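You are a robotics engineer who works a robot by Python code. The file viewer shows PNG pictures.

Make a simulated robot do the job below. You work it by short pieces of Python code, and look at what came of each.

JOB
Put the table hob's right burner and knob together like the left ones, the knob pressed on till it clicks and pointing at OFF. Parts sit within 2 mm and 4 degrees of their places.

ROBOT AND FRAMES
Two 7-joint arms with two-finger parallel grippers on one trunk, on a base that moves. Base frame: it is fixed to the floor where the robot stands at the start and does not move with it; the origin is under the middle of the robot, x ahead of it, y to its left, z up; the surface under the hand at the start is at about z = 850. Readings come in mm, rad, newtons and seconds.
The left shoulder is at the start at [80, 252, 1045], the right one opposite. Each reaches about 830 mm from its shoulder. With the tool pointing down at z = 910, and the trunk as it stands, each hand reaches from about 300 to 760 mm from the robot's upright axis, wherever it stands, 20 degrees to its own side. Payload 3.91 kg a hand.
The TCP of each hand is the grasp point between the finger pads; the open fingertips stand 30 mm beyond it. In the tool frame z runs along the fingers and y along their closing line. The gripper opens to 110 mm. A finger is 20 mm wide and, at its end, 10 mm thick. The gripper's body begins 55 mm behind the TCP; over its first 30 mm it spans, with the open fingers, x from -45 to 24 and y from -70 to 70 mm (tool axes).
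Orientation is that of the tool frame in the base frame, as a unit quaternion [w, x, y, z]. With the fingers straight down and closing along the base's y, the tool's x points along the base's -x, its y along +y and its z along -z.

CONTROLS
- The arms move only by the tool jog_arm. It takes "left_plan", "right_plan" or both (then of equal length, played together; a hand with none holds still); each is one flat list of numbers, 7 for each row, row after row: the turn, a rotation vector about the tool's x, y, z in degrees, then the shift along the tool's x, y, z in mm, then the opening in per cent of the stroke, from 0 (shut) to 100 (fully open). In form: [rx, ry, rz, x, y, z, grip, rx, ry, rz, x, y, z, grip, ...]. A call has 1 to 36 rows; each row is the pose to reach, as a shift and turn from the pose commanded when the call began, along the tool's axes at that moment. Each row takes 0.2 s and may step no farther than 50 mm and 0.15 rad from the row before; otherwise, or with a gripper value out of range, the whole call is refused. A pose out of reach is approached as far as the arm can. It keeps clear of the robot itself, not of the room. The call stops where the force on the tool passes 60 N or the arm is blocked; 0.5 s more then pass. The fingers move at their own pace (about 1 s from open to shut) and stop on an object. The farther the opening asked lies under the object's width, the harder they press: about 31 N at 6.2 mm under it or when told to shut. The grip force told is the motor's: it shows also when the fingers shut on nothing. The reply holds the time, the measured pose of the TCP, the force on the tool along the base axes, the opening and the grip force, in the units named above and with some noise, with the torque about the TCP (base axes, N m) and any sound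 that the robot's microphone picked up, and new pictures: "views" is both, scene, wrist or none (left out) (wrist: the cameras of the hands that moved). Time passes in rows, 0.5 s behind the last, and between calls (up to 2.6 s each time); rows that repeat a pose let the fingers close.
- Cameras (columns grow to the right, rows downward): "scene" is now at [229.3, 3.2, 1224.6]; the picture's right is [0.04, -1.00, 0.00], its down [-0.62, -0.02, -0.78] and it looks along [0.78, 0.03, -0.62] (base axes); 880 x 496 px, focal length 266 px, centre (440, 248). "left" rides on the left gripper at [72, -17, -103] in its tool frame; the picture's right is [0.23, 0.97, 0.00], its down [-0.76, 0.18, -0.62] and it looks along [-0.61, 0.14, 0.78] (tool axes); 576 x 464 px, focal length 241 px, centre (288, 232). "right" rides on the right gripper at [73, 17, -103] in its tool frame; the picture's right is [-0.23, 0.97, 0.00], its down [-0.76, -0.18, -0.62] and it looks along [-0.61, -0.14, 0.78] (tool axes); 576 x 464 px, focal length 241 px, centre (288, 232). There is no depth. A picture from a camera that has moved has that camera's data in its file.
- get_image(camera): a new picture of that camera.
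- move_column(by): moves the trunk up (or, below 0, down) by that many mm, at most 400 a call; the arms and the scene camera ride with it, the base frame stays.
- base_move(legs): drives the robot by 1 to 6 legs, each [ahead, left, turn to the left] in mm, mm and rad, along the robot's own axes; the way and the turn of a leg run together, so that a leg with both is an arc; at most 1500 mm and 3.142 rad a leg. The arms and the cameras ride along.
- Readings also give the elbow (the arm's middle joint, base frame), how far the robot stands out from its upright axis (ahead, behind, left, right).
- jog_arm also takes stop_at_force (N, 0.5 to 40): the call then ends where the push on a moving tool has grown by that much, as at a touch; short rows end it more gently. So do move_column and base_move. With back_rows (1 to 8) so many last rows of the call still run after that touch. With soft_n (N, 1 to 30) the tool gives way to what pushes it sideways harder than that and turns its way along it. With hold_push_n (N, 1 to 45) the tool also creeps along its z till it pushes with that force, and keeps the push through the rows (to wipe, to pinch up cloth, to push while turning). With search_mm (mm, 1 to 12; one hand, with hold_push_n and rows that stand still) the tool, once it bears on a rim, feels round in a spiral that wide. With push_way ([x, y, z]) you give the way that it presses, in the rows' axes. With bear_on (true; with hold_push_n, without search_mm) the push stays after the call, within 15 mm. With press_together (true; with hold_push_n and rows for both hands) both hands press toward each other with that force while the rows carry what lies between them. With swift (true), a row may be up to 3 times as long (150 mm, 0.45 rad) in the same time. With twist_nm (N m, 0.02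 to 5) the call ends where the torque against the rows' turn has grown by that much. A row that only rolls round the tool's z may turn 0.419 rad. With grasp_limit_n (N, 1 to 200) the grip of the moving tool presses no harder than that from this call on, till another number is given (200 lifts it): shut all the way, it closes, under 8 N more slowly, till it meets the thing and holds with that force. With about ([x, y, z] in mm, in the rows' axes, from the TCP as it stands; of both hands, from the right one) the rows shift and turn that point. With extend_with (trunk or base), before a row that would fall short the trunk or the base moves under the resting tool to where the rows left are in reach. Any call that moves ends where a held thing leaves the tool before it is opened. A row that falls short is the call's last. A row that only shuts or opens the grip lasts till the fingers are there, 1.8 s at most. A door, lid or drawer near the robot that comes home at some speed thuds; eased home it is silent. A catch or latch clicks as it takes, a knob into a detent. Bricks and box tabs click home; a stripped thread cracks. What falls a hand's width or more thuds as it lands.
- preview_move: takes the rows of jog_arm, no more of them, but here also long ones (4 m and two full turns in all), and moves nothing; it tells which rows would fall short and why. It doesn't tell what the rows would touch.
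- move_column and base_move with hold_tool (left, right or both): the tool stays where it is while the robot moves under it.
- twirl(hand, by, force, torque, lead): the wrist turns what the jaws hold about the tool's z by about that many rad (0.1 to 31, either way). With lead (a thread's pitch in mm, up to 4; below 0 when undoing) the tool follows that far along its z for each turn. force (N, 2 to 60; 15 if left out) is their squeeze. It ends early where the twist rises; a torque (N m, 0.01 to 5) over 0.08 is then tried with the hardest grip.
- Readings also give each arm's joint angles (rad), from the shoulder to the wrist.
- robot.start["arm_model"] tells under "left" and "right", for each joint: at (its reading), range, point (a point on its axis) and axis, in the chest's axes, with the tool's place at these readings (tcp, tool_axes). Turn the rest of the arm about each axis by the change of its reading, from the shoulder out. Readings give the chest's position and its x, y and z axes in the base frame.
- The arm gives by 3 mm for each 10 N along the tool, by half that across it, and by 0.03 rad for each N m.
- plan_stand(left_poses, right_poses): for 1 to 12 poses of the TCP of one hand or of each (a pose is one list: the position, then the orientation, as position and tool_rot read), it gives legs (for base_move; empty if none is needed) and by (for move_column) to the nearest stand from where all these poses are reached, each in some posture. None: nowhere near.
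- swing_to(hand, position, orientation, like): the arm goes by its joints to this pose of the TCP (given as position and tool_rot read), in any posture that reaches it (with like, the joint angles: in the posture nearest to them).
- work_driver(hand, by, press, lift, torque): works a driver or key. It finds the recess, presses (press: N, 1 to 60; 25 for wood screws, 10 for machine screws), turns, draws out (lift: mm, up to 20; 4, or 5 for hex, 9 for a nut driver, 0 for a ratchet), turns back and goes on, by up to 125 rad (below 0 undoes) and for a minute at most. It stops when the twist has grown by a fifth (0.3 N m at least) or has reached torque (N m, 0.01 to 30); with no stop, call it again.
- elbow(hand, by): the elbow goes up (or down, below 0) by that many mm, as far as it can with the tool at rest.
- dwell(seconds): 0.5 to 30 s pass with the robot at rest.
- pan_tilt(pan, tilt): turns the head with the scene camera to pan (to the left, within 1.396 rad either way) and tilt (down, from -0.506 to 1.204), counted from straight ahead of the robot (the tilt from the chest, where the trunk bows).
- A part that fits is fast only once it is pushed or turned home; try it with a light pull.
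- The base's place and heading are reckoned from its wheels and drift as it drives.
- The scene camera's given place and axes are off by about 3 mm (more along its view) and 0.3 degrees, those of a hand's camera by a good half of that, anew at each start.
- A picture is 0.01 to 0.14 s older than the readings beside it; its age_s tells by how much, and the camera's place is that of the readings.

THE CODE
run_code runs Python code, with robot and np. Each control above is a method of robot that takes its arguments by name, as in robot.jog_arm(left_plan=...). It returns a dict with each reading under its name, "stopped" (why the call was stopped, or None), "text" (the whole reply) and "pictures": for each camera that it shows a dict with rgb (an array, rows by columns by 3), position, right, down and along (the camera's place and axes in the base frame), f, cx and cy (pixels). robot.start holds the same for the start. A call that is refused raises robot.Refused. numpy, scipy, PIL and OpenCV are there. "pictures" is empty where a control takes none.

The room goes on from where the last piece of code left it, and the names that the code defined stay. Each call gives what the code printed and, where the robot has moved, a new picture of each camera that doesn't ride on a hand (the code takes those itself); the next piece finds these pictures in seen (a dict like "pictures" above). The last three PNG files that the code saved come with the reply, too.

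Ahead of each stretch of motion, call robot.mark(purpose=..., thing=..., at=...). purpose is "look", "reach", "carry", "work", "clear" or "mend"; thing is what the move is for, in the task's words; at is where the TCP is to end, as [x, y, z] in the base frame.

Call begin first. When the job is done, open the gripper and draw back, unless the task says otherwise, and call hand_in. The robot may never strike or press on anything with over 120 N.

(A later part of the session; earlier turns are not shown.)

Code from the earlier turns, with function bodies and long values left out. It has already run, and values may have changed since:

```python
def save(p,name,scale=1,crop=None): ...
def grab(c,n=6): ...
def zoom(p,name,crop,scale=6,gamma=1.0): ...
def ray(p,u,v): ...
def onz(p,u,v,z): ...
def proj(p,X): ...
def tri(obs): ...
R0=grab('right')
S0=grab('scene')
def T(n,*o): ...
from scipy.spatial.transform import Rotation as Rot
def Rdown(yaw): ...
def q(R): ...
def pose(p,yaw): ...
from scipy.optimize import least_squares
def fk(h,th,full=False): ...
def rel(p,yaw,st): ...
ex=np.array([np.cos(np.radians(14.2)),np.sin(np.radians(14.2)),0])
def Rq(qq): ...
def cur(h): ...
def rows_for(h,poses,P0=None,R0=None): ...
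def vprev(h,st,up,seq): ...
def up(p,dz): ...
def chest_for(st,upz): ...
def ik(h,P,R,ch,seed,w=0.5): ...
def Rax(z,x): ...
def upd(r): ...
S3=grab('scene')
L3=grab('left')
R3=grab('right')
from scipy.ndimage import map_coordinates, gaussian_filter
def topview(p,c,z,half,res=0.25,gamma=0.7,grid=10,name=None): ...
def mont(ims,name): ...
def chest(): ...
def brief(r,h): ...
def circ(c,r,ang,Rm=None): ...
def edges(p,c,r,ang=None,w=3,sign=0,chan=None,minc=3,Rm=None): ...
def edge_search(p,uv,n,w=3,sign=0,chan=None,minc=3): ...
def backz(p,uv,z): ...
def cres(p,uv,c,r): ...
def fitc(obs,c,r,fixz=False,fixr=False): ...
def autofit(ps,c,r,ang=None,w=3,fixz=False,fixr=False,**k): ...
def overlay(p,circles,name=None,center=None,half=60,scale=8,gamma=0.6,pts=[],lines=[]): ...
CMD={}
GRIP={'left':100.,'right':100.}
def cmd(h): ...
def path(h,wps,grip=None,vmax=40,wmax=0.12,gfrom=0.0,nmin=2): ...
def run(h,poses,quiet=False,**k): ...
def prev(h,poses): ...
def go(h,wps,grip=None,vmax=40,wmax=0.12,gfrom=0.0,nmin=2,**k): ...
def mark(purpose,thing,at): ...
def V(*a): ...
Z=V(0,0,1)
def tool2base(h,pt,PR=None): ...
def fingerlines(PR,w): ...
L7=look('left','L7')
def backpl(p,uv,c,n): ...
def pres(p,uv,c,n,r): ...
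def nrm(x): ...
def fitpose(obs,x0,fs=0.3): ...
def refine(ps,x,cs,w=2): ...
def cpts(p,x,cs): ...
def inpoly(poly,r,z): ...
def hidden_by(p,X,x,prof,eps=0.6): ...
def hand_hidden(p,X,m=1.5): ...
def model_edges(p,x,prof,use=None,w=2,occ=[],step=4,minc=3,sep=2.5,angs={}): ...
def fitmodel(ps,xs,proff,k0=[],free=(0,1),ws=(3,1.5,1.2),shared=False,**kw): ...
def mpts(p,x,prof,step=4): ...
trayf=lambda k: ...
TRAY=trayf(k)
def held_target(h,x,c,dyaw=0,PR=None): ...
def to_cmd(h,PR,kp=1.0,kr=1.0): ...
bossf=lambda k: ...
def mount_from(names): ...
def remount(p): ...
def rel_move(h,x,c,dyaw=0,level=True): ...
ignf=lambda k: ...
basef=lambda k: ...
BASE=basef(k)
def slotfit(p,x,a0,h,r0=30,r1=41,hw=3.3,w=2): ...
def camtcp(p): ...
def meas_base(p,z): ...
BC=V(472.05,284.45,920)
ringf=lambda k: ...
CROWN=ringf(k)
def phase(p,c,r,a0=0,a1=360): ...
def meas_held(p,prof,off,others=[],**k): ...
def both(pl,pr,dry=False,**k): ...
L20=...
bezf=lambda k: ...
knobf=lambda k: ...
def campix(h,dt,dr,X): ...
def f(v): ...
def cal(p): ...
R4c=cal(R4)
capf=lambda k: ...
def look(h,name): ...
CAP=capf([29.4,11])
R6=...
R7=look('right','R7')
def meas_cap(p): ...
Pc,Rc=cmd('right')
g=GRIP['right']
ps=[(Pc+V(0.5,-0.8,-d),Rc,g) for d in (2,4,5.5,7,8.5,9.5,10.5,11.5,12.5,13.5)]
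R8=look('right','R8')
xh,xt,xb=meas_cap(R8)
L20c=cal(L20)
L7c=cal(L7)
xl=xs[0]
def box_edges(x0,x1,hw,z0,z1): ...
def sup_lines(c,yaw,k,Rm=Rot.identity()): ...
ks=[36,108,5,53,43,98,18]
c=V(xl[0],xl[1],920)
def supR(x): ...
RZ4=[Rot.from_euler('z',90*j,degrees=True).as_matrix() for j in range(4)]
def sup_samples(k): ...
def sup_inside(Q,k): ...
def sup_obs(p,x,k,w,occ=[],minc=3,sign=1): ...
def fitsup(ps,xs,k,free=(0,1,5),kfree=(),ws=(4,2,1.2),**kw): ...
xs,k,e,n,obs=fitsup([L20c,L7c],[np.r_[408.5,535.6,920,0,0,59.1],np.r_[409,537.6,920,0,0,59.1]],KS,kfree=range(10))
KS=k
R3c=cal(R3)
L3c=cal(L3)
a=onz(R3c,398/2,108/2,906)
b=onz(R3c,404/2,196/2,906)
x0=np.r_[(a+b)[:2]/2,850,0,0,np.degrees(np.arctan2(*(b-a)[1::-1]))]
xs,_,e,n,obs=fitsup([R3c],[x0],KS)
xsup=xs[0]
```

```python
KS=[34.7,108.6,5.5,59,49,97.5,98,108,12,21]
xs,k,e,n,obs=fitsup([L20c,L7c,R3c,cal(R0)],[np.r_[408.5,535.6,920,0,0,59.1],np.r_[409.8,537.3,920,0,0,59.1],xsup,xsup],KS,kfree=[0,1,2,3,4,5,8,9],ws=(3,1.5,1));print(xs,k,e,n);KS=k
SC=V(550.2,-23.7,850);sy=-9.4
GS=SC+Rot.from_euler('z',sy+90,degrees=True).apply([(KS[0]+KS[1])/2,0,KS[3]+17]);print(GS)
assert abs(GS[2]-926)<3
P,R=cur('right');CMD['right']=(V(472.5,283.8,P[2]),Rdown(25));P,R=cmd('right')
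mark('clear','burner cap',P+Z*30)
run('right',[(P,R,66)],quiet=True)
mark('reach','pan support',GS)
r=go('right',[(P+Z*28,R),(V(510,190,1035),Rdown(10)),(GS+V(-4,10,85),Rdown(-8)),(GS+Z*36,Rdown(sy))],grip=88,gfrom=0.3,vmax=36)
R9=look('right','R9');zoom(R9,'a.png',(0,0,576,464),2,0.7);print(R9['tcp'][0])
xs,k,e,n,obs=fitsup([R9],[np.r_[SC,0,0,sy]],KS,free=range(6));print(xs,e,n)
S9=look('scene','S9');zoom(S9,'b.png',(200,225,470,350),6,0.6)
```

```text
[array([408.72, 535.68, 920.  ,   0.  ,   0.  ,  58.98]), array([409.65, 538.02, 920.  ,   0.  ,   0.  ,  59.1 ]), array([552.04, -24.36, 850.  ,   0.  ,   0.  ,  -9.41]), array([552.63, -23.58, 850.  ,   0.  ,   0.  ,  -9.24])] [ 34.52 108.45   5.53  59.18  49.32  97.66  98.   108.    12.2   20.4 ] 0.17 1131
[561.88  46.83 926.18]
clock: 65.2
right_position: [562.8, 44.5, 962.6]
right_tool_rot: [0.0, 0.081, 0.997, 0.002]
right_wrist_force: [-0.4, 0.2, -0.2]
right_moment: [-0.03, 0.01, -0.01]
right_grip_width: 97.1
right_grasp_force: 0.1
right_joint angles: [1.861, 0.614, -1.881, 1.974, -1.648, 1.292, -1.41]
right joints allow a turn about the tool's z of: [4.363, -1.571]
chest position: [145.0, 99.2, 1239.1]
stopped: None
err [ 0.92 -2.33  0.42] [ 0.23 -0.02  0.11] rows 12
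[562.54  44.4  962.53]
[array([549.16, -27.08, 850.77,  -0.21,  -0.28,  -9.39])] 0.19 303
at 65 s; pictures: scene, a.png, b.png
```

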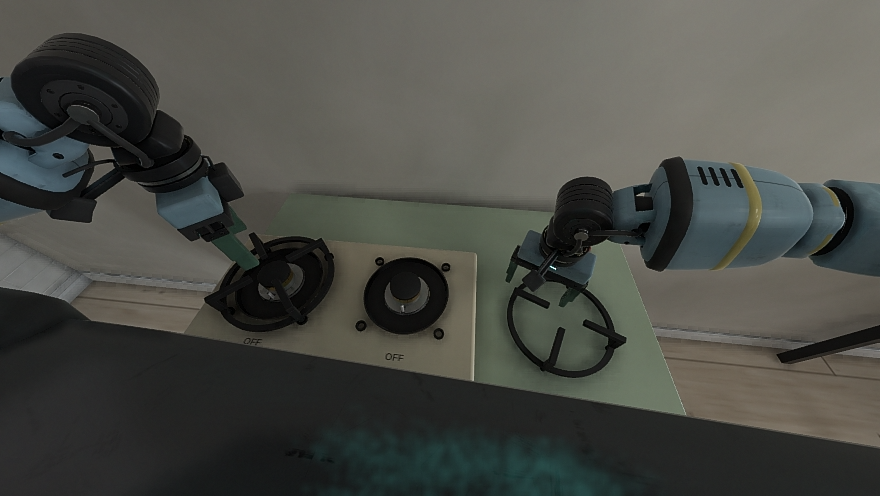

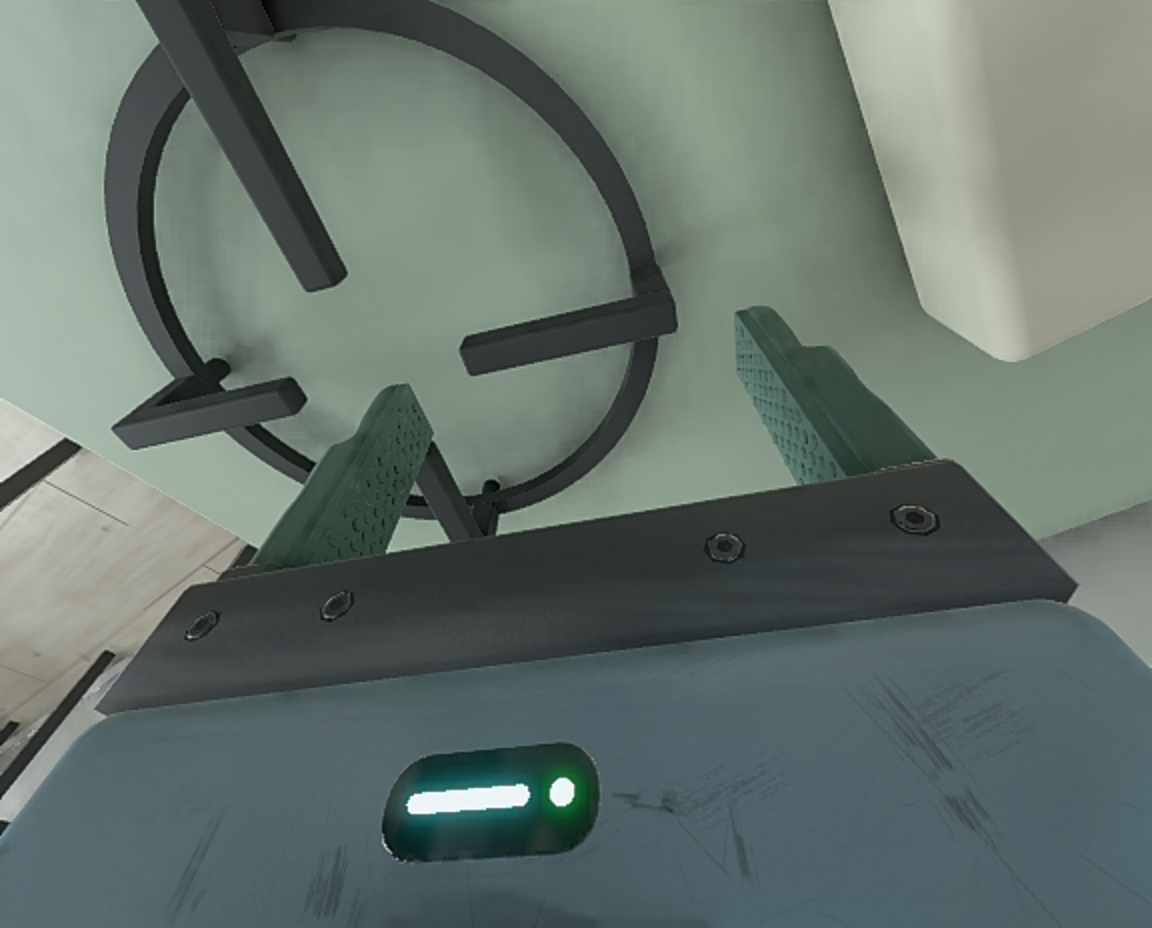

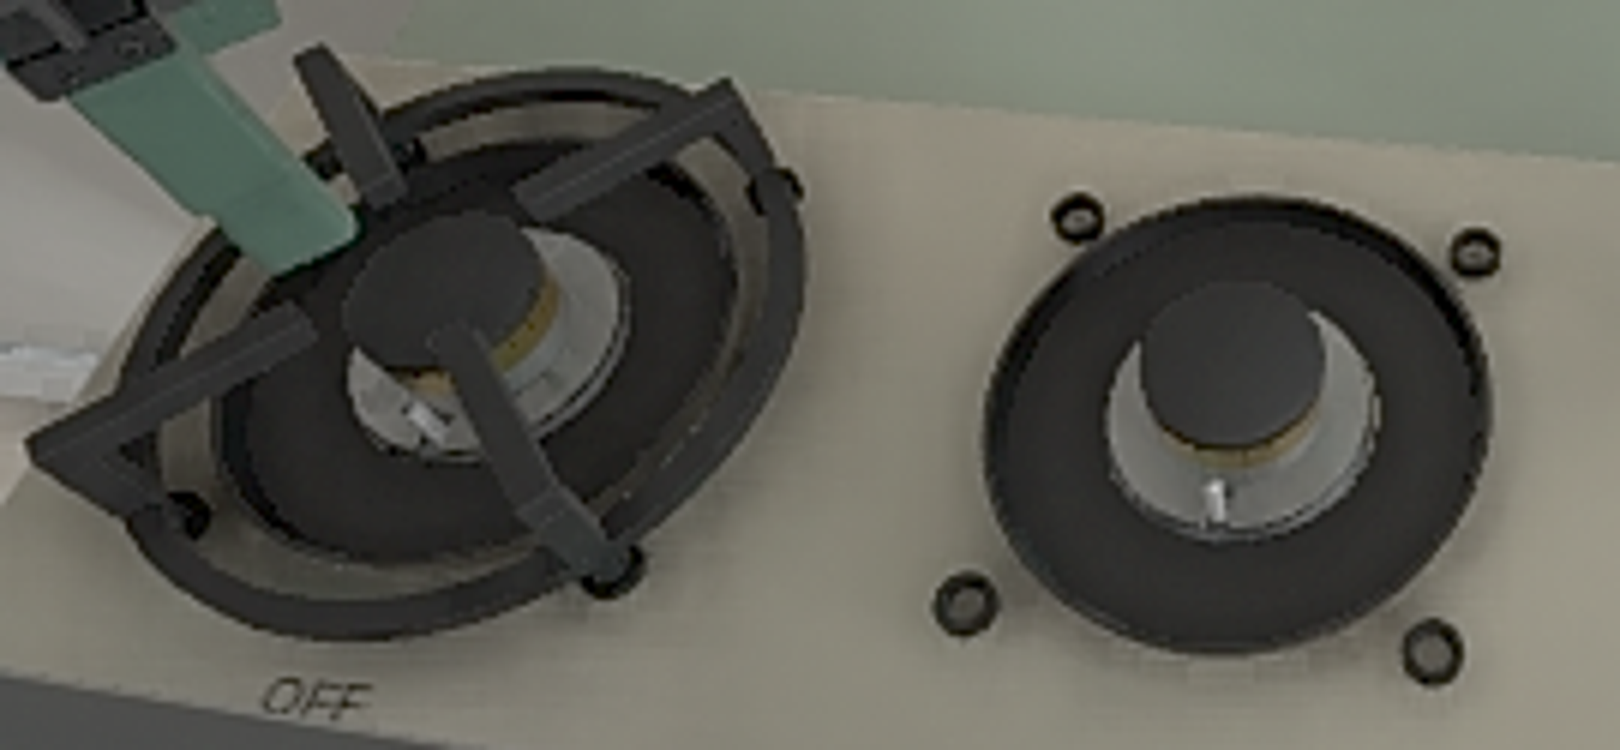

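```python
xsup=xs[0]
Pc,Rc=cmd('right');tg=V(Pc[0]-1.3,Pc[1]-0.9,926.0)
r=go('right',[(tg,Rc)],vmax=14,stop_at_force=4)
if not r['stopped']:
    r=run('right',[(tg,Rc,50)]*2)
    R10=look('right','R10');xs,k,e,n,obs=fitsup([R10],[xsup],KS,free=range(6));print(xs,e,n,R10['tcp'][0]);x10=xs[0]
    mark('carry','pan support',[508.7,345.7,996])
    r=go('right',[(tg+Z*45,Rc)],vmax=16)
    R11=look('right','R11');xs,k,e,n,obs=fitsup([R11],[x10+[0,0,42,1,0,0]],KS,free=range(6),ws=(8,4,2,1));print(xs,e,n,R11['tcp'][0]);x11=xs[0]
    overlay(R11,[],'a.png',center=(200,150),half=200,scale=3,pts=[obs[0][3]]);
```

```text
clock: 67.3
right_position: [561.5, 45.5, 925.6]
right_tool_rot: [0.0, 0.081, 0.997, 0.002]
right_wrist_force: [-0.2, -0.1, 0.1]
right_moment: [0.01, -0.01, 0.04]
right_grip_width: 97.1
right_grasp_force: 0.1
right_joint angles: [1.792, 0.597, -1.913, 1.946, -1.723, 1.244, -1.401]
right joints allow a turn about the tool's z of: [4.363, -1.571]
chest position: [145.1, 99.3, 1239.1]
stopped: None
err [ 0.92 -0.43 -0.4 ] [ 0.23 -0.02  0.11] rows 5
clock: 68.2
right_position: [561.4, 45.2, 925.4]
right_tool_rot: [0.0, 0.081, 0.997, 0.001]
right_wrist_force: [-0.9, -2.0, 0.0]
right_mean force: [0.13, -0.75, 0.33]
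right_moment: [-0.05, 0.01, 0.0]
right_grip_width: 74.9
right_grasp_force: 30.8
right_joint angles: [1.792, 0.597, -1.915, 1.946, -1.723, 1.246, -1.401]
right joints allow a turn about the tool's z of: [4.363, -1.571]
chest position: [145.1, 99.2, 1239.0]
stopped: None
err [ 0.82 -0.73 -0.6 ] [ 0.11 -0.01  0.11] rows 2
[array([549.3 , -25.76, 852.06,  -0.2 ,  -0.23,  -9.54])] 0.2 244 [560.9   45.01 926.92]
clock: 69.6
right_position: [560.7, 44.2, 970.6]
right_tool_rot: [0.0, 0.081, 0.997, 0.007]
right_wrist_force: [0.5, -0.4, -7.4]
right_moment: [0.49, -0.11, -0.01]
right_grip_width: 74.9
right_grasp_force: 31.1
right_joint angles: [1.864, 0.63, -1.857, 1.997, -1.644, 1.307, -1.405]
right joints allow a turn about the tool's z of: [4.363, -1.571]
chest position: [145.5, 99.1, 1239.0]
stopped: None
err [ 0.12 -1.73 -0.4 ] [ 0.8  -0.07  0.11] rows 5
[array([548.86, -26.83, 895.3 ,   0.32,  -0.43,  -9.48])] 0.2 243 [560.15  43.29 970.79]
at 70 s; pictures: scene, a.png
```

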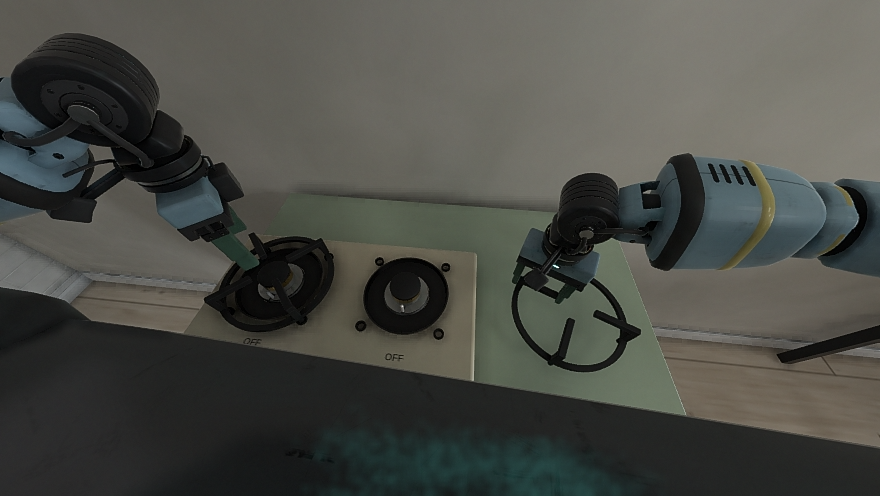

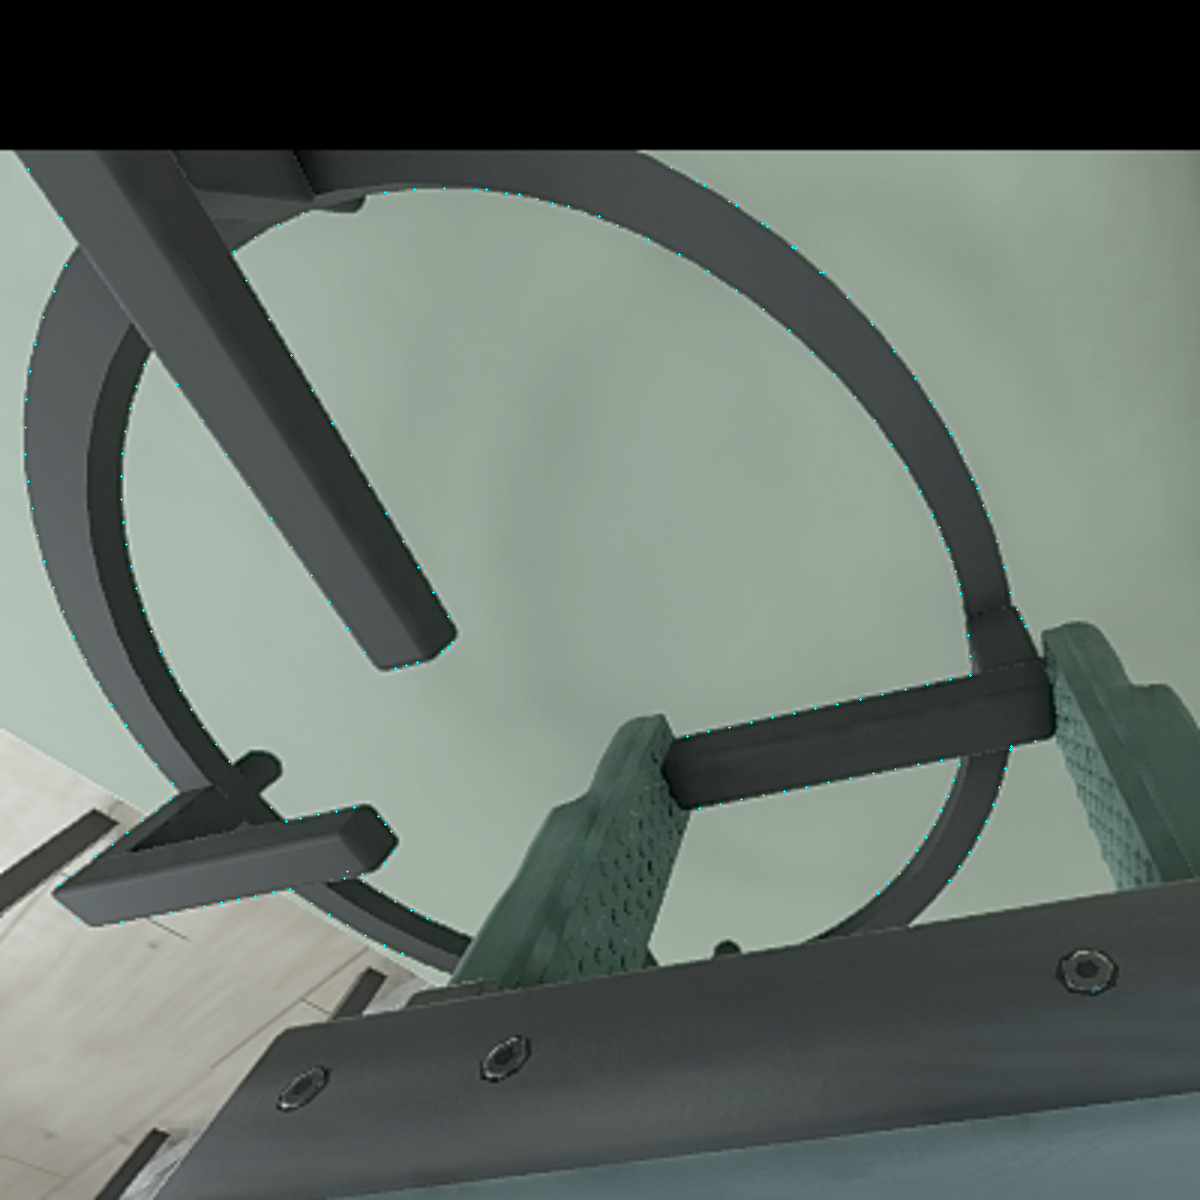

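```python
x11u=x11-np.r_[0,0,0.7,-0.2,-0.25,0]
a=rel_move('right',x11u,(472.0,284.3,931.5),dyaw=-30.9-x11[5]);print(a[0])
Pc,Rc=cmd('right')
r=go('right',[(Pc+V(0,8,62),Rc),(V(545,140,1062),Rdown(-17)),(a[0]*V(1,1,0)+V(3,-14,1060),a[1]),(a[0]+Z*22,a[1]),a],vmax=26,wmax=0.08)
R12=look('right','R12');zoom(R12,'a.png',(0,0,400,290),4,0.6);print(R12['tcp'][0])
def held_pred(p,p0,x0):
    P0,R0_=p0['tcp'];P,R=p['tcp'];D=R*R0_.inv();Rn=D*supR(x0) if len(x0)>5 else D*nrm(x0);n=Rn.apply(Z)
    x=np.r_[P+D.apply(x0[:3]-P0),np.degrees(-n[1]),np.degrees(n[0])]
    return np.r_[x,np.degrees((nrm(x).inv()*Rn).as_rotvec()[2])] if len(x0)>5 else x
xp=held_pred(R12,R11,x11);print('pred',xp)
xs,k,e,n,obs=fitsup([R12],[xp],KS,free=range(6),ws=(2,1));print(xs,e,n);x12=xs[0]
```

```text
[ 509.95  348.3  1007.21]
clock: 74.1
right_position: [508.4, 348.1, 1006.6]
right_tool_rot: [0.001, 0.267, 0.964, -0.004]
right_wrist_force: [0.9, 0.0, -7.2]
right_moment: [0.43, -0.27, -0.03]
right_grip_width: 74.9
right_grasp_force: 30.9
right_joint angles: [1.813, -0.304, -1.696, 1.11, -1.515, 1.466, -0.99]
right joints allow a turn about the tool's z of: [2.094, -1.92]
chest position: [145.4, 99.5, 1239.1]
stopped: None
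err [-1.55 -0.2  -0.61] [-0.06 -0.34 -0.14] rows 18
[ 509.86  348.85 1008.48]
pred [472.9  286.45 934.43  -0.87   0.04 -31.  ]
[array([472.94, 286.42, 934.33,  -0.92,   0.04, -31.  ])] 0.2 225
at 74 s; pictures: scene, a.png
```

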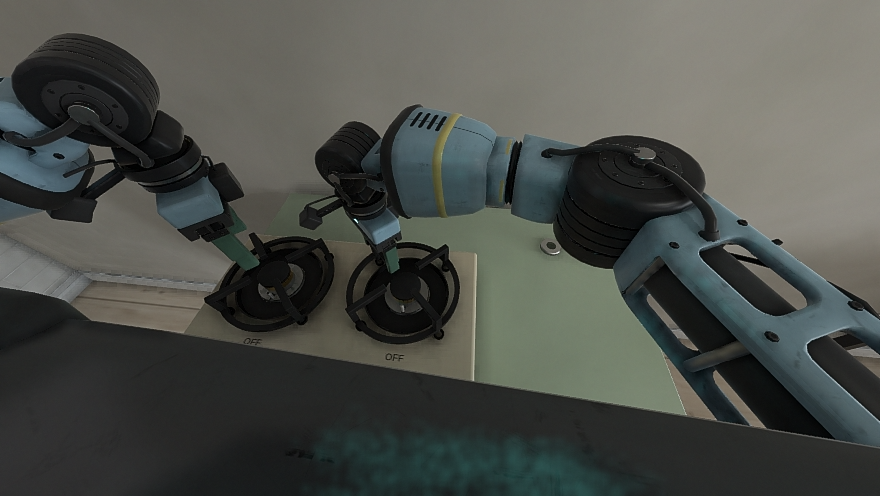

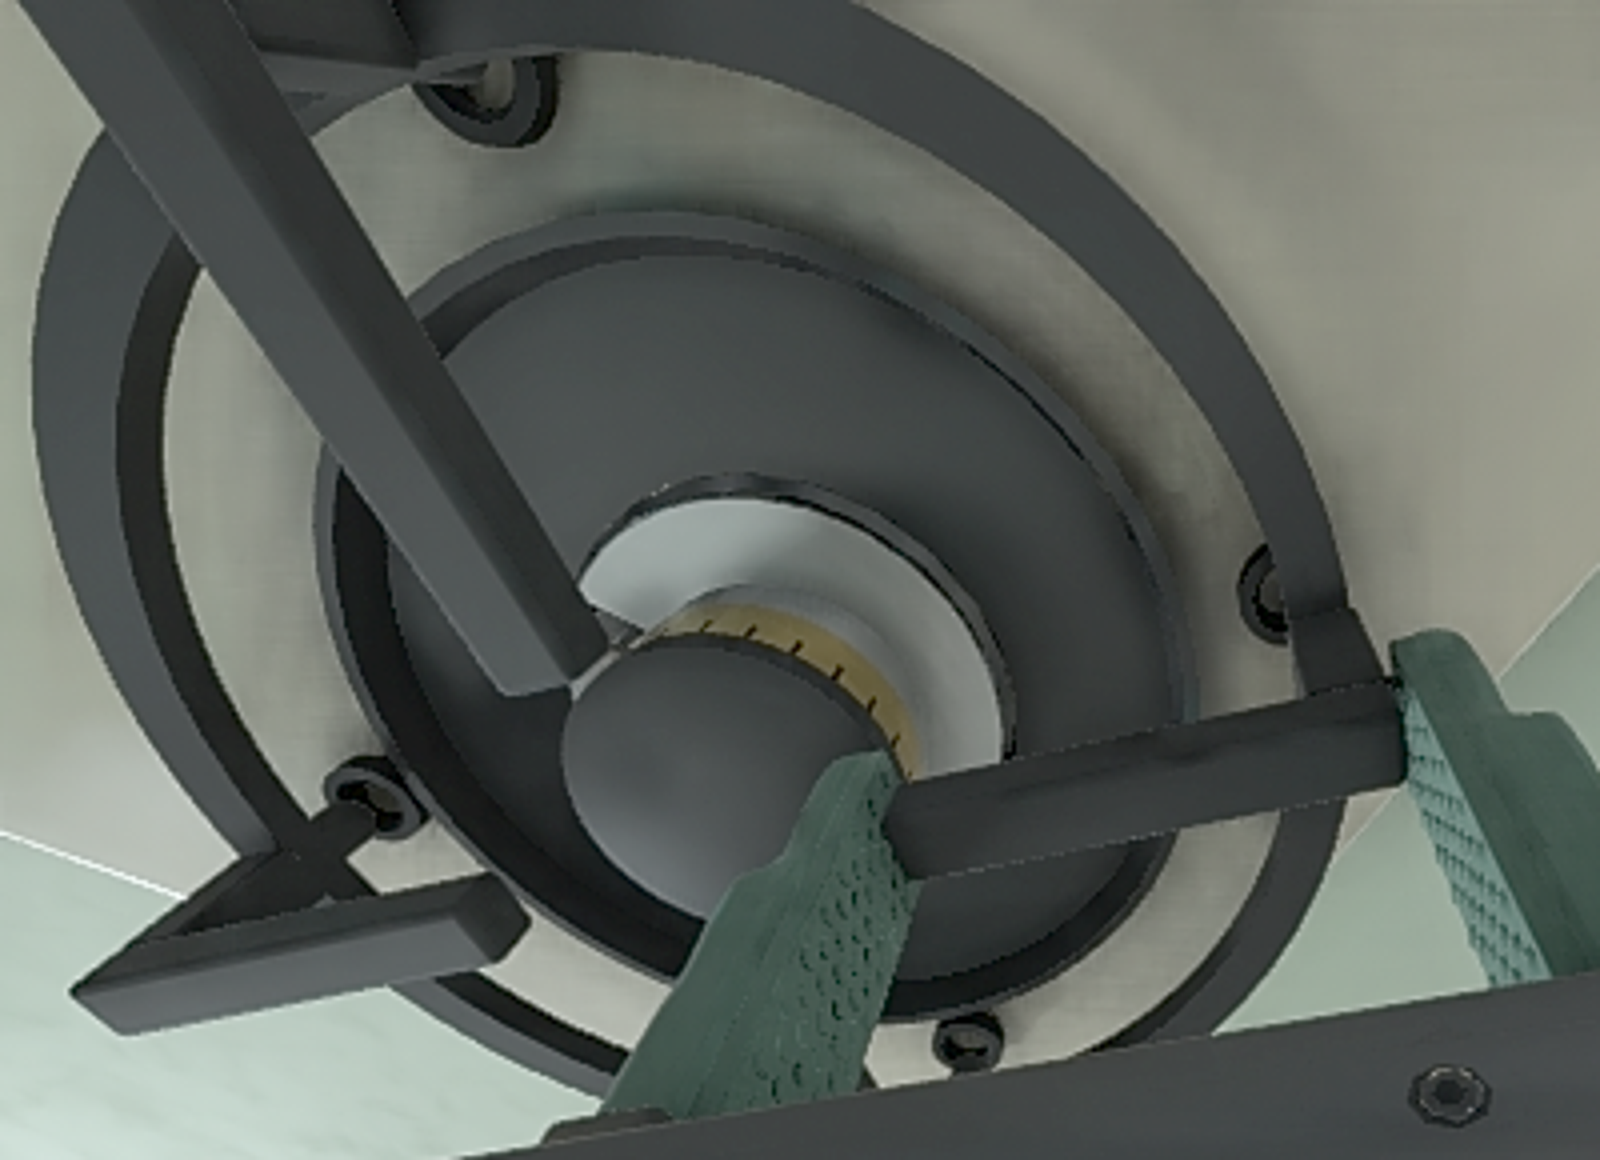

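```python
_hb=hidden_by
def hidden_by(p,X,x,prof,eps=0.6):
    if isinstance(prof,str):
        R=supR(x);a=R.inv().apply(X-x[:3]);c=R.inv().apply(np.array(p['position'])-x[:3]);d=c-a;d/=np.linalg.norm(d,axis=1)[:,None]
        k=np.array(KS)+np.array([-1,1,1,1,-1,-1,-1,1,-1,1])*1.5
        return sup_inside(a[:,None]+d[:,None]*np.arange(0.5,130,0.7)[None,:,None],k).any(1)
    return _hb(p,X,x,prof,eps)
sockf=lambda k:[(k[0],0),(k[1],0),(k[1],k[2]),(k[3],k[2])]
xs,k,e,n,obs=fitmodel([R7],[np.r_[420,196,919,0,0]],sockf,[5.5,9.8,4.2,6.5],ws=(4,2,1),minc=1.5,sep=1.5,step=6);print(xs,k,e,n);SOCK=sockf(k)
def meas_socks(p,xsup):
    occ=[(xsup,'s'),(np.r_[BC+Z*6,0,0],BASE),(np.r_[BC+Z*28,0,0],CAP),(np.r_[BC+Z*21,0,0],CROWN)]
    xs,_,e,n,obs=fitmodel([p],[np.r_[BC,0,0]],TRAY,free=range(5),use=[2,3,4],ws=(4,2,1),occ=occ,minc=2);xt=xs[0];print('tray',xt,e,n)
    out=[]
    for j in range(4):
        c=xt[:3]+nrm(xt).apply(Rot.from_euler('z',-30.9+90*j,degrees=True).apply([102.9,0,0]))+V(-0.2,0.5,0)
        xs,_,e,n,obs=fitmodel([p],[np.r_[c,xt[3:]]],SOCK,use=[1,2],ws=(2.5,1.5,1),occ=[(xsup,'s'),(xt,TRAY)],minc=4,step=6);out.append(xs[0])
        foot=xsup[:3]+supR(xsup).apply(RZ4[j]@V(102.9,0,0));print(' sock',j,xs[0][:3],e,n,'foot-sock',foot-xs[0][:3])
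    out=np.array(out);c=out[:,:3].mean(0);ang=np.mean([(np.degrees(np.arctan2(*(o[:2]-c[:2])[::-1]))-90*j+180)%360-180 for j,o in enumerate(out)]);print('centre',c,ang)
    return xt,out,c,ang
xt,so,c,ang=meas_socks(R12,x12)
xs,_,e,n,obs=fitmodel([R12],[xt+[0,0,6,0,0]],BASE,use=[2],ws=(2,1),occ=[(x12,'s'),(xt+[0,0,28,0,0],CAP),(xt+[0,0,21,0,0],CROWN)],sep=1);print('base',xs[0]-xt,e,n);xb=xs[0]
xs,_,e,n,obs=fitmodel([R12],[xb+[0,0,15,0,0]],CROWN,free=[2],use=[1],ws=(2,1),occ=[(x12,'s'),(xt+[0,0,28,0,0],CAP)],sep=1);print('crown',xs[0]-xt,e,n);xc=xs[0]
xs,_,e,n,obs=fitmodel([R12],[xb+[0,0,23,0,0]],CAP,free=range(3),use=[4,5],ws=(2,1),occ=[(x12,'s')],sep=1.5,minc=2);print('cap',xs[0]-xt,e,n);xcap=xs[0]
print('left cap',fitmodel([L7c],[np.r_[409.7,538,948,0,0]],CAP,free=[2],use=[4,5],ws=(2,1),occ=[(np.r_[409.65,538,920,0,0,59.1],'s')],sep=1.5,minc=2)[:4])
overlay(R12,[],'a.png',center=(205,140),half=140,scale=5,pts=sum([mpts(R12,o,SOCK,15) for o in so],[])+mpts(R12,xcap,CAP)+mpts(R12,xc,CROWN)[1:2]+[proj(R12,circ(x12[:3]+supR(x12).apply(RZ4[j]@V(102.9,0,0)),4,np.arange(0,360,10))) for j in range(4)]);
```

```text
[array([418.79, 196.18, 919.  ,   0.  ,   0.  ])] [5.56 9.72 5.64 6.88] 0.11 166
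tray [472.75 282.81 920.96  -0.1   -0.01] 0.12 127
 sock 0 [560.9  230.66 921.07] 0.25 14 foot-sock [ 0.24  2.77 14.06]
 sock 1 [525.17 371.79 920.81] 0.09 22 foot-sock [ 0.76  2.82 12.06]
 sock 2 [384.1  336.25 920.85] 0.09 35 foot-sock [ 0.63  3.16 12.69]
 sock 3 [419.6  195.08 921.11] 0.13 46 foot-sock [ 0.34  3.15 14.69]
centre [472.44 283.44 920.96] -30.851254839256228
base [0.02 0.15 6.   0.   0.  ] 0.1 26
crown [ 0.02  0.15 22.11  0.    0.  ] 0.17 30
cap [ 0.39 -0.04 30.43  0.    0.  ] 0.1 65
left cap ([array([409.7 , 538.  , 948.61,   0.  ,   0.  ])], array([], dtype=float64), 0.43, 73)
at 74 s; pictures: a.png
```

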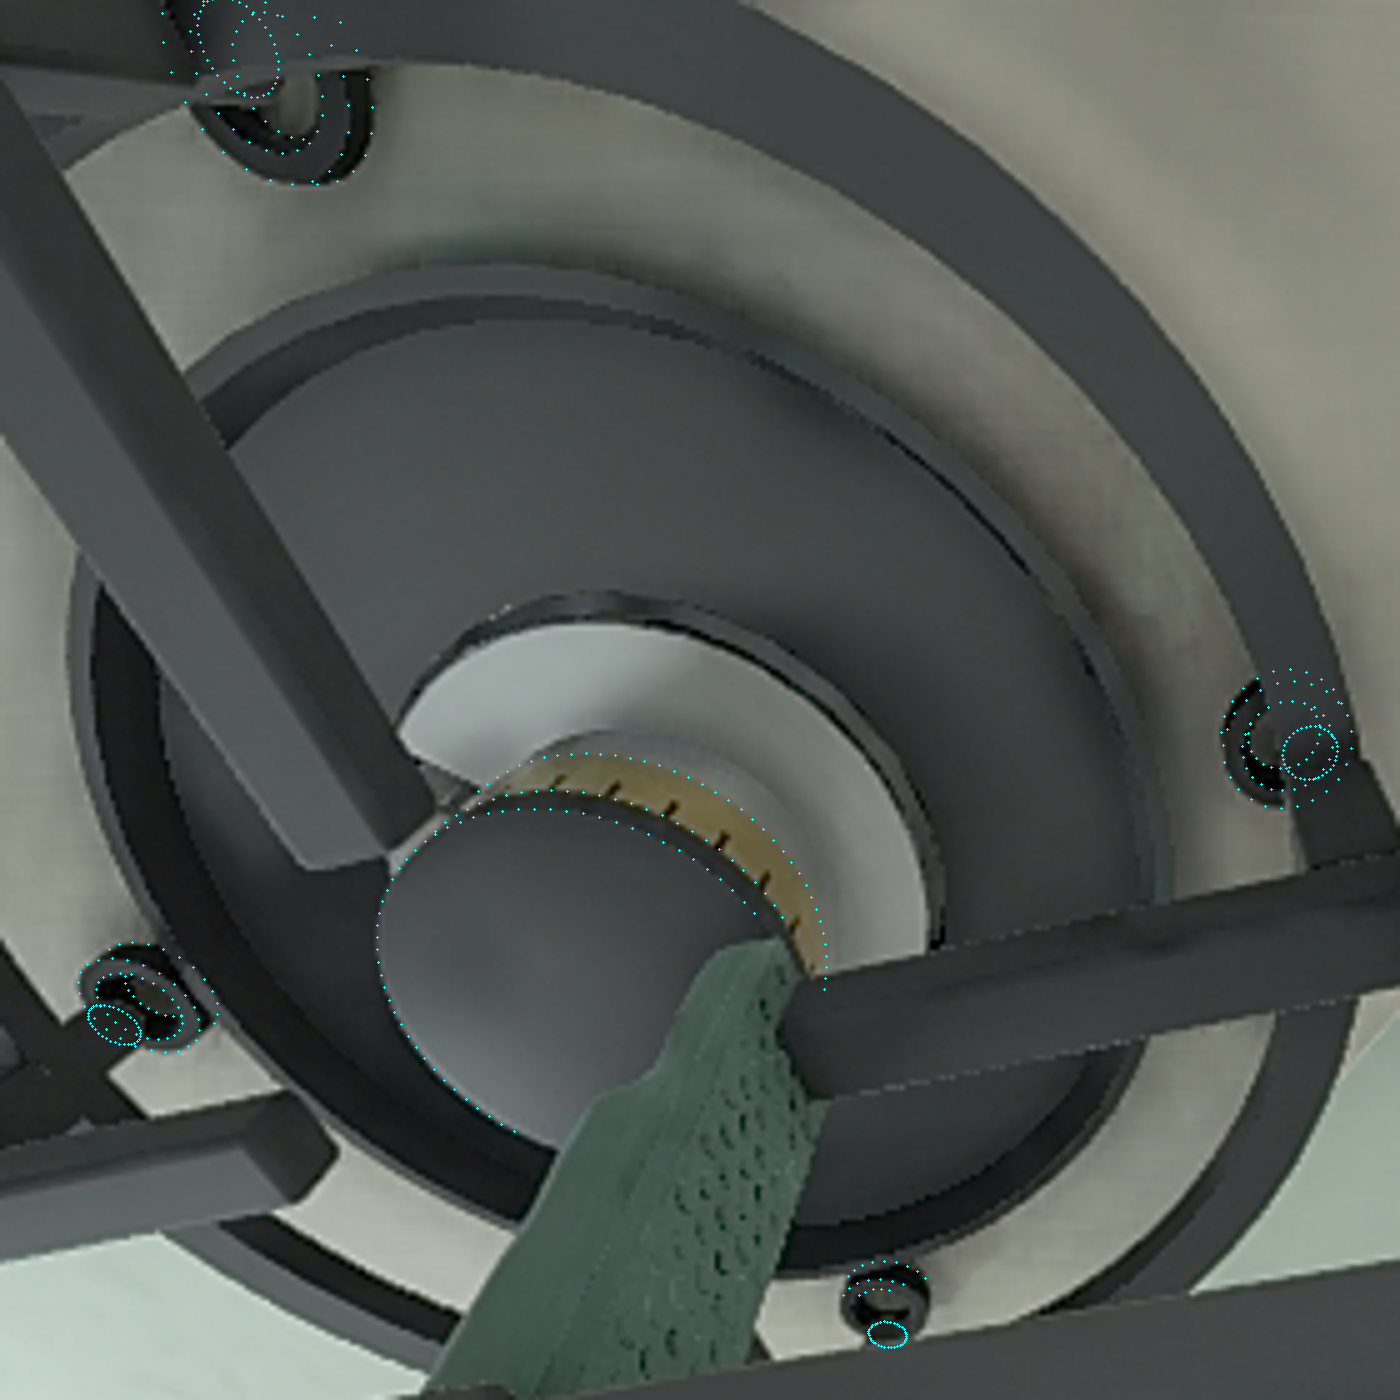

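```python
xu=x12.copy();xu[3]=-0.7;xu[4]=0.1
a=rel_move('right',xu,x12[:3]+V(-0.4,-2.2,-4.5),dyaw=0.15)
r=run('right',path('right',[a],vmax=4),stop_at_force=5)
R13=look('right','R13')
xs,k,e,n,obs=fitsup([R13],[held_pred(R13,R12,x12)],KS,free=range(6),ws=(2,1));print(xs,e,n);x13=xs[0]
xt,so,c,ang=meas_socks(R13,x13)
```

```text
clock: 75.6
right_position: [509.1, 344.6, 1002.0]
right_tool_rot: [-0.003, 0.267, 0.964, 0.0]
right_wrist_force: [-0.9, 0.7, -8.0]
right_moment: [0.45, -0.29, -0.02]
right_grip_width: 74.9
right_grasp_force: 31.1
right_joint angles: [1.805, -0.281, -1.698, 1.14, -1.518, 1.452, -0.983]
right joints allow a turn about the tool's z of: [3.84, -1.92]
chest position: [145.4, 99.5, 1239.1]
stopped: None
err [-0.16 -0.7  -1.52] [-0.19  0.08 -0.29] rows 3
[array([471.68, 281.98, 930.29,  -0.36,   0.32, -31.  ])] 0.2 223
tray [471.64 282.32 921.15  -0.02  -0.09] 0.12 137
 sock 0 [559.92 230.43 921.31] 0.04 9 foot-sock [-0.04 -1.46  8.82]
 sock 1 [524.05 371.22 921.21] 0.18 22 foot-sock [ 0.63 -1.05  8.22]
 sock 2 [383.01 335.81 920.99] 0.08 27 foot-sock [ 0.47 -0.83  9.46]
 sock 3 [418.45 194.46 921.09] 0.12 50 foot-sock [ 0.22 -0.68 10.06]
centre [471.36 282.98 921.15] -30.81797306877101
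at 76 s; pictures: scene
```

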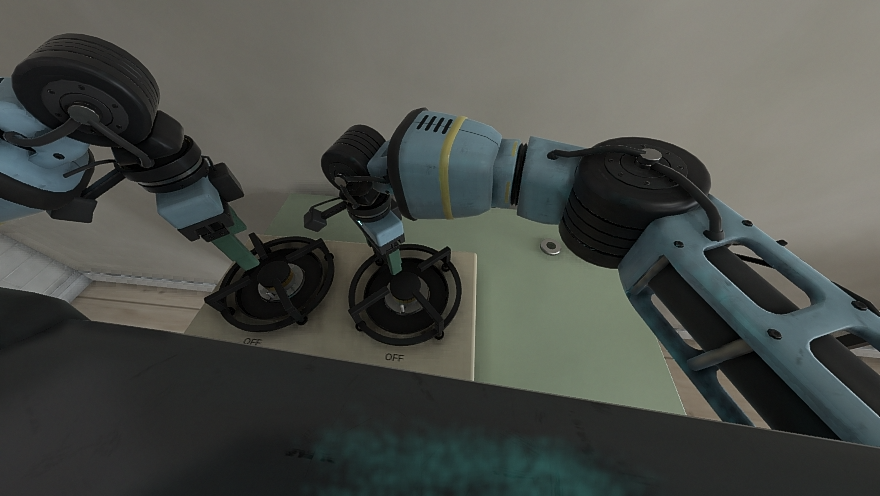

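```python
Pc,Rc=cmd('right');g=GRIP['right']
ps=[(Pc+V(-0.1,0.4,-d),Rc,g) for d in (1.5,3,4.5,6,7,8,9,10,11,12)]
r=run('right',ps,stop_at_force=9)
R14=look('right','R14');zoom(R14,'a.png',(0,0,400,290),4,0.6)
xs,k,e,n,obs=fitsup([R14],[held_pred(R14,R13,x13)],KS,free=range(6),ws=(2,1));print(xs,e,n);x14=xs[0]
xt,so,c,ang=meas_socks(R14,x14)
```

```text
clock: 77.8
right_position: [508.9, 344.3, 995.4]
right_tool_rot: [0.0, 0.265, 0.964, 0.001]
right_wrist_force: [0.0, 0.8, 0.0]
right_moment: [0.31, -0.48, 0.05]
right_grip_width: 74.9
right_grasp_force: 31.2
right_joint angles: [1.794, -0.284, -1.71, 1.138, -1.531, 1.44, -0.979]
right joints allow a turn about the tool's z of: [3.84, -1.92]
chest position: [144.9, 99.0, 1239.2]
stopped: None
err [-0.26 -1.4   3.88] [-0.17 -0.28 -0.07] rows 10
[array([472.64, 283.14, 922.16,  -0.34,  -0.06, -30.9 ])] 0.2 211
tray [472.82 283.39 920.67  -0.1    0.05] 0.12 131
numpy/_core/fromnumeric.py:3860: RuntimeWarning: Mean of empty slice.
  return _methods._mean(a, axis=axis, dtype=dtype,
numpy/_core/_methods.py:144: RuntimeWarning: invalid value encountered in scalar divide
  ret = ret.dtype.type(ret / rcount)
 sock 0 [560.91 231.05 920.69] nan 0 foot-sock [ 0.02 -0.75  1.88]
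 sock 1 [525.15 372.3  920.48] 0.09 23 foot-sock [ 0.34 -0.86  1.21]
 sock 2 [384.1  336.75 920.65] 0.09 25 foot-sock [ 0.25 -0.77  1.11]
 sock 3 [419.59 195.57 920.86] 0.12 35 foot-sock [ 0.21 -0.72  1.77]
centre [472.44 283.92 920.67] -30.860419409635952
at 78 s; pictures: scene, a.png
```

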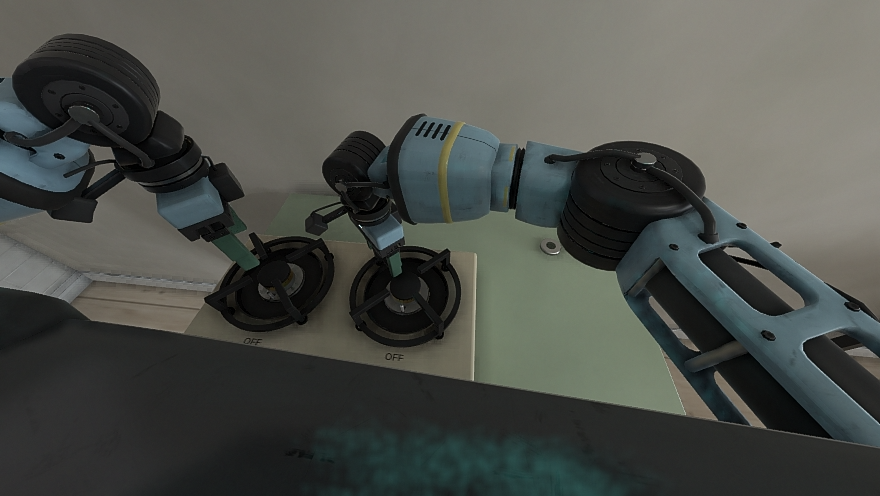

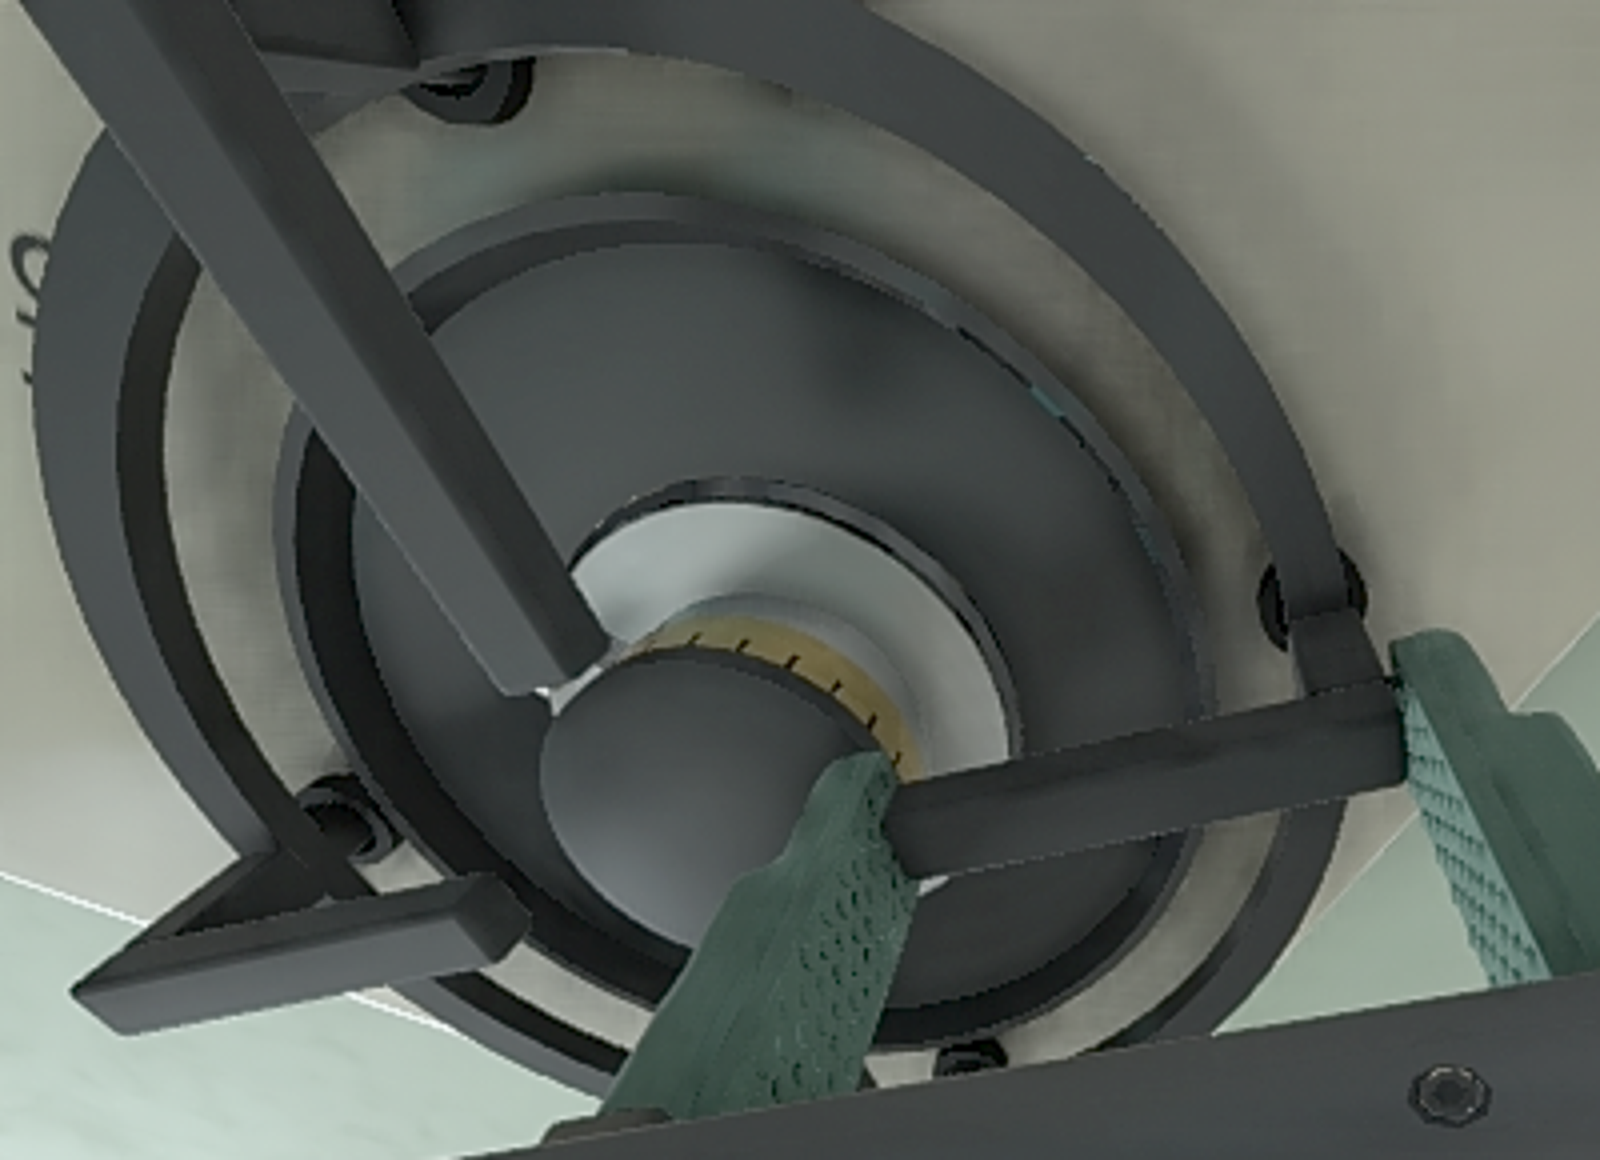

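```python
xs,k,e,n,obs=fitmodel([R4c,R6],[np.r_[757.5,10,850,0,0],np.r_[757.5,10,850,0,0]],bezf,[12.3,26,6,24,8],ws=(3,1.5,1),minc=1.5,sep=1.5);print('bezel',xs,k,e,n);BEZ=bezf(k);xbez=xs[0]
knobf=lambda k:[(0,0),(k[0],0),(k[1],k[2]-k[3]),(k[1]-k[3],k[2]),(0,k[2])]
c=onz(R4c,68/2,347/2,873)
xs,k,e,n,obs=fitmodel([R4c],[np.r_[c[:2],850,0,0]],knobf,[18.5,18,23,1.8],minc=1.5,sep=1.5,ws=(4,2,1));print('knob',xs,k,e,n);KNOB=knobf(k);xk=xs[0]
a=onz(R4c,190/6,55+722/6,873.3);b=onz(R4c,28/6,55+642/6,873.3);print('pointer',a,b,np.degrees(np.arctan2(*(b-a)[1::-1])))
print('spindle',onz(L20c,141/2,296/2,930),BC-157*ex)
zoom(L20,'a.png',(50,125,100,170),20,0.7);zoom(S0,'b.png',(170,405,220,450),20,0.7)
SP=V(319.5,246,920)
for yaw in (-40,-20,0,20,40,60,80,100):
    ps=[(V(600,200,1050),Rdown(-25),60),(V(757,10,884),Rdown(-25),60),(V(560,60,1030),Rdown(yaw/2-12),60),(SP+Z*100,Rdown(yaw),60),(SP+Z*70,Rdown(yaw),60),(SP+Z*33,Rdown(yaw),60)]
    print(yaw,prev('right',ps)[:150])
```

```text
bezel [array([757.57,   9.47, 850.  ,   0.  ,   0.  ]), array([757.68,   8.85, 850.  ,   0.  ,   0.  ])] [12.35 26.1   5.98 24.1   8.18] 0.12 584
knob [array([771.18, -64.3 , 850.  ,   0.  ,   0.  ])] [18.64 17.9  23.97  2.02] 0.1 185
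pointer [771.07 -66.1  873.3 ] [761.76 -77.77 873.3 ] -128.5826948787773
spindle [318.42 249.36 930.  ] [319.85 245.94 920.  ]
-40 every row is in reach
-20 every row is in reach
0 every row is in reach
20 every row is in reach
40 every row is in reach
60 every row is in reach
80 every row is in reach
100 every row is in reach
at 78 s; pictures: scene, a.png, b.png
```

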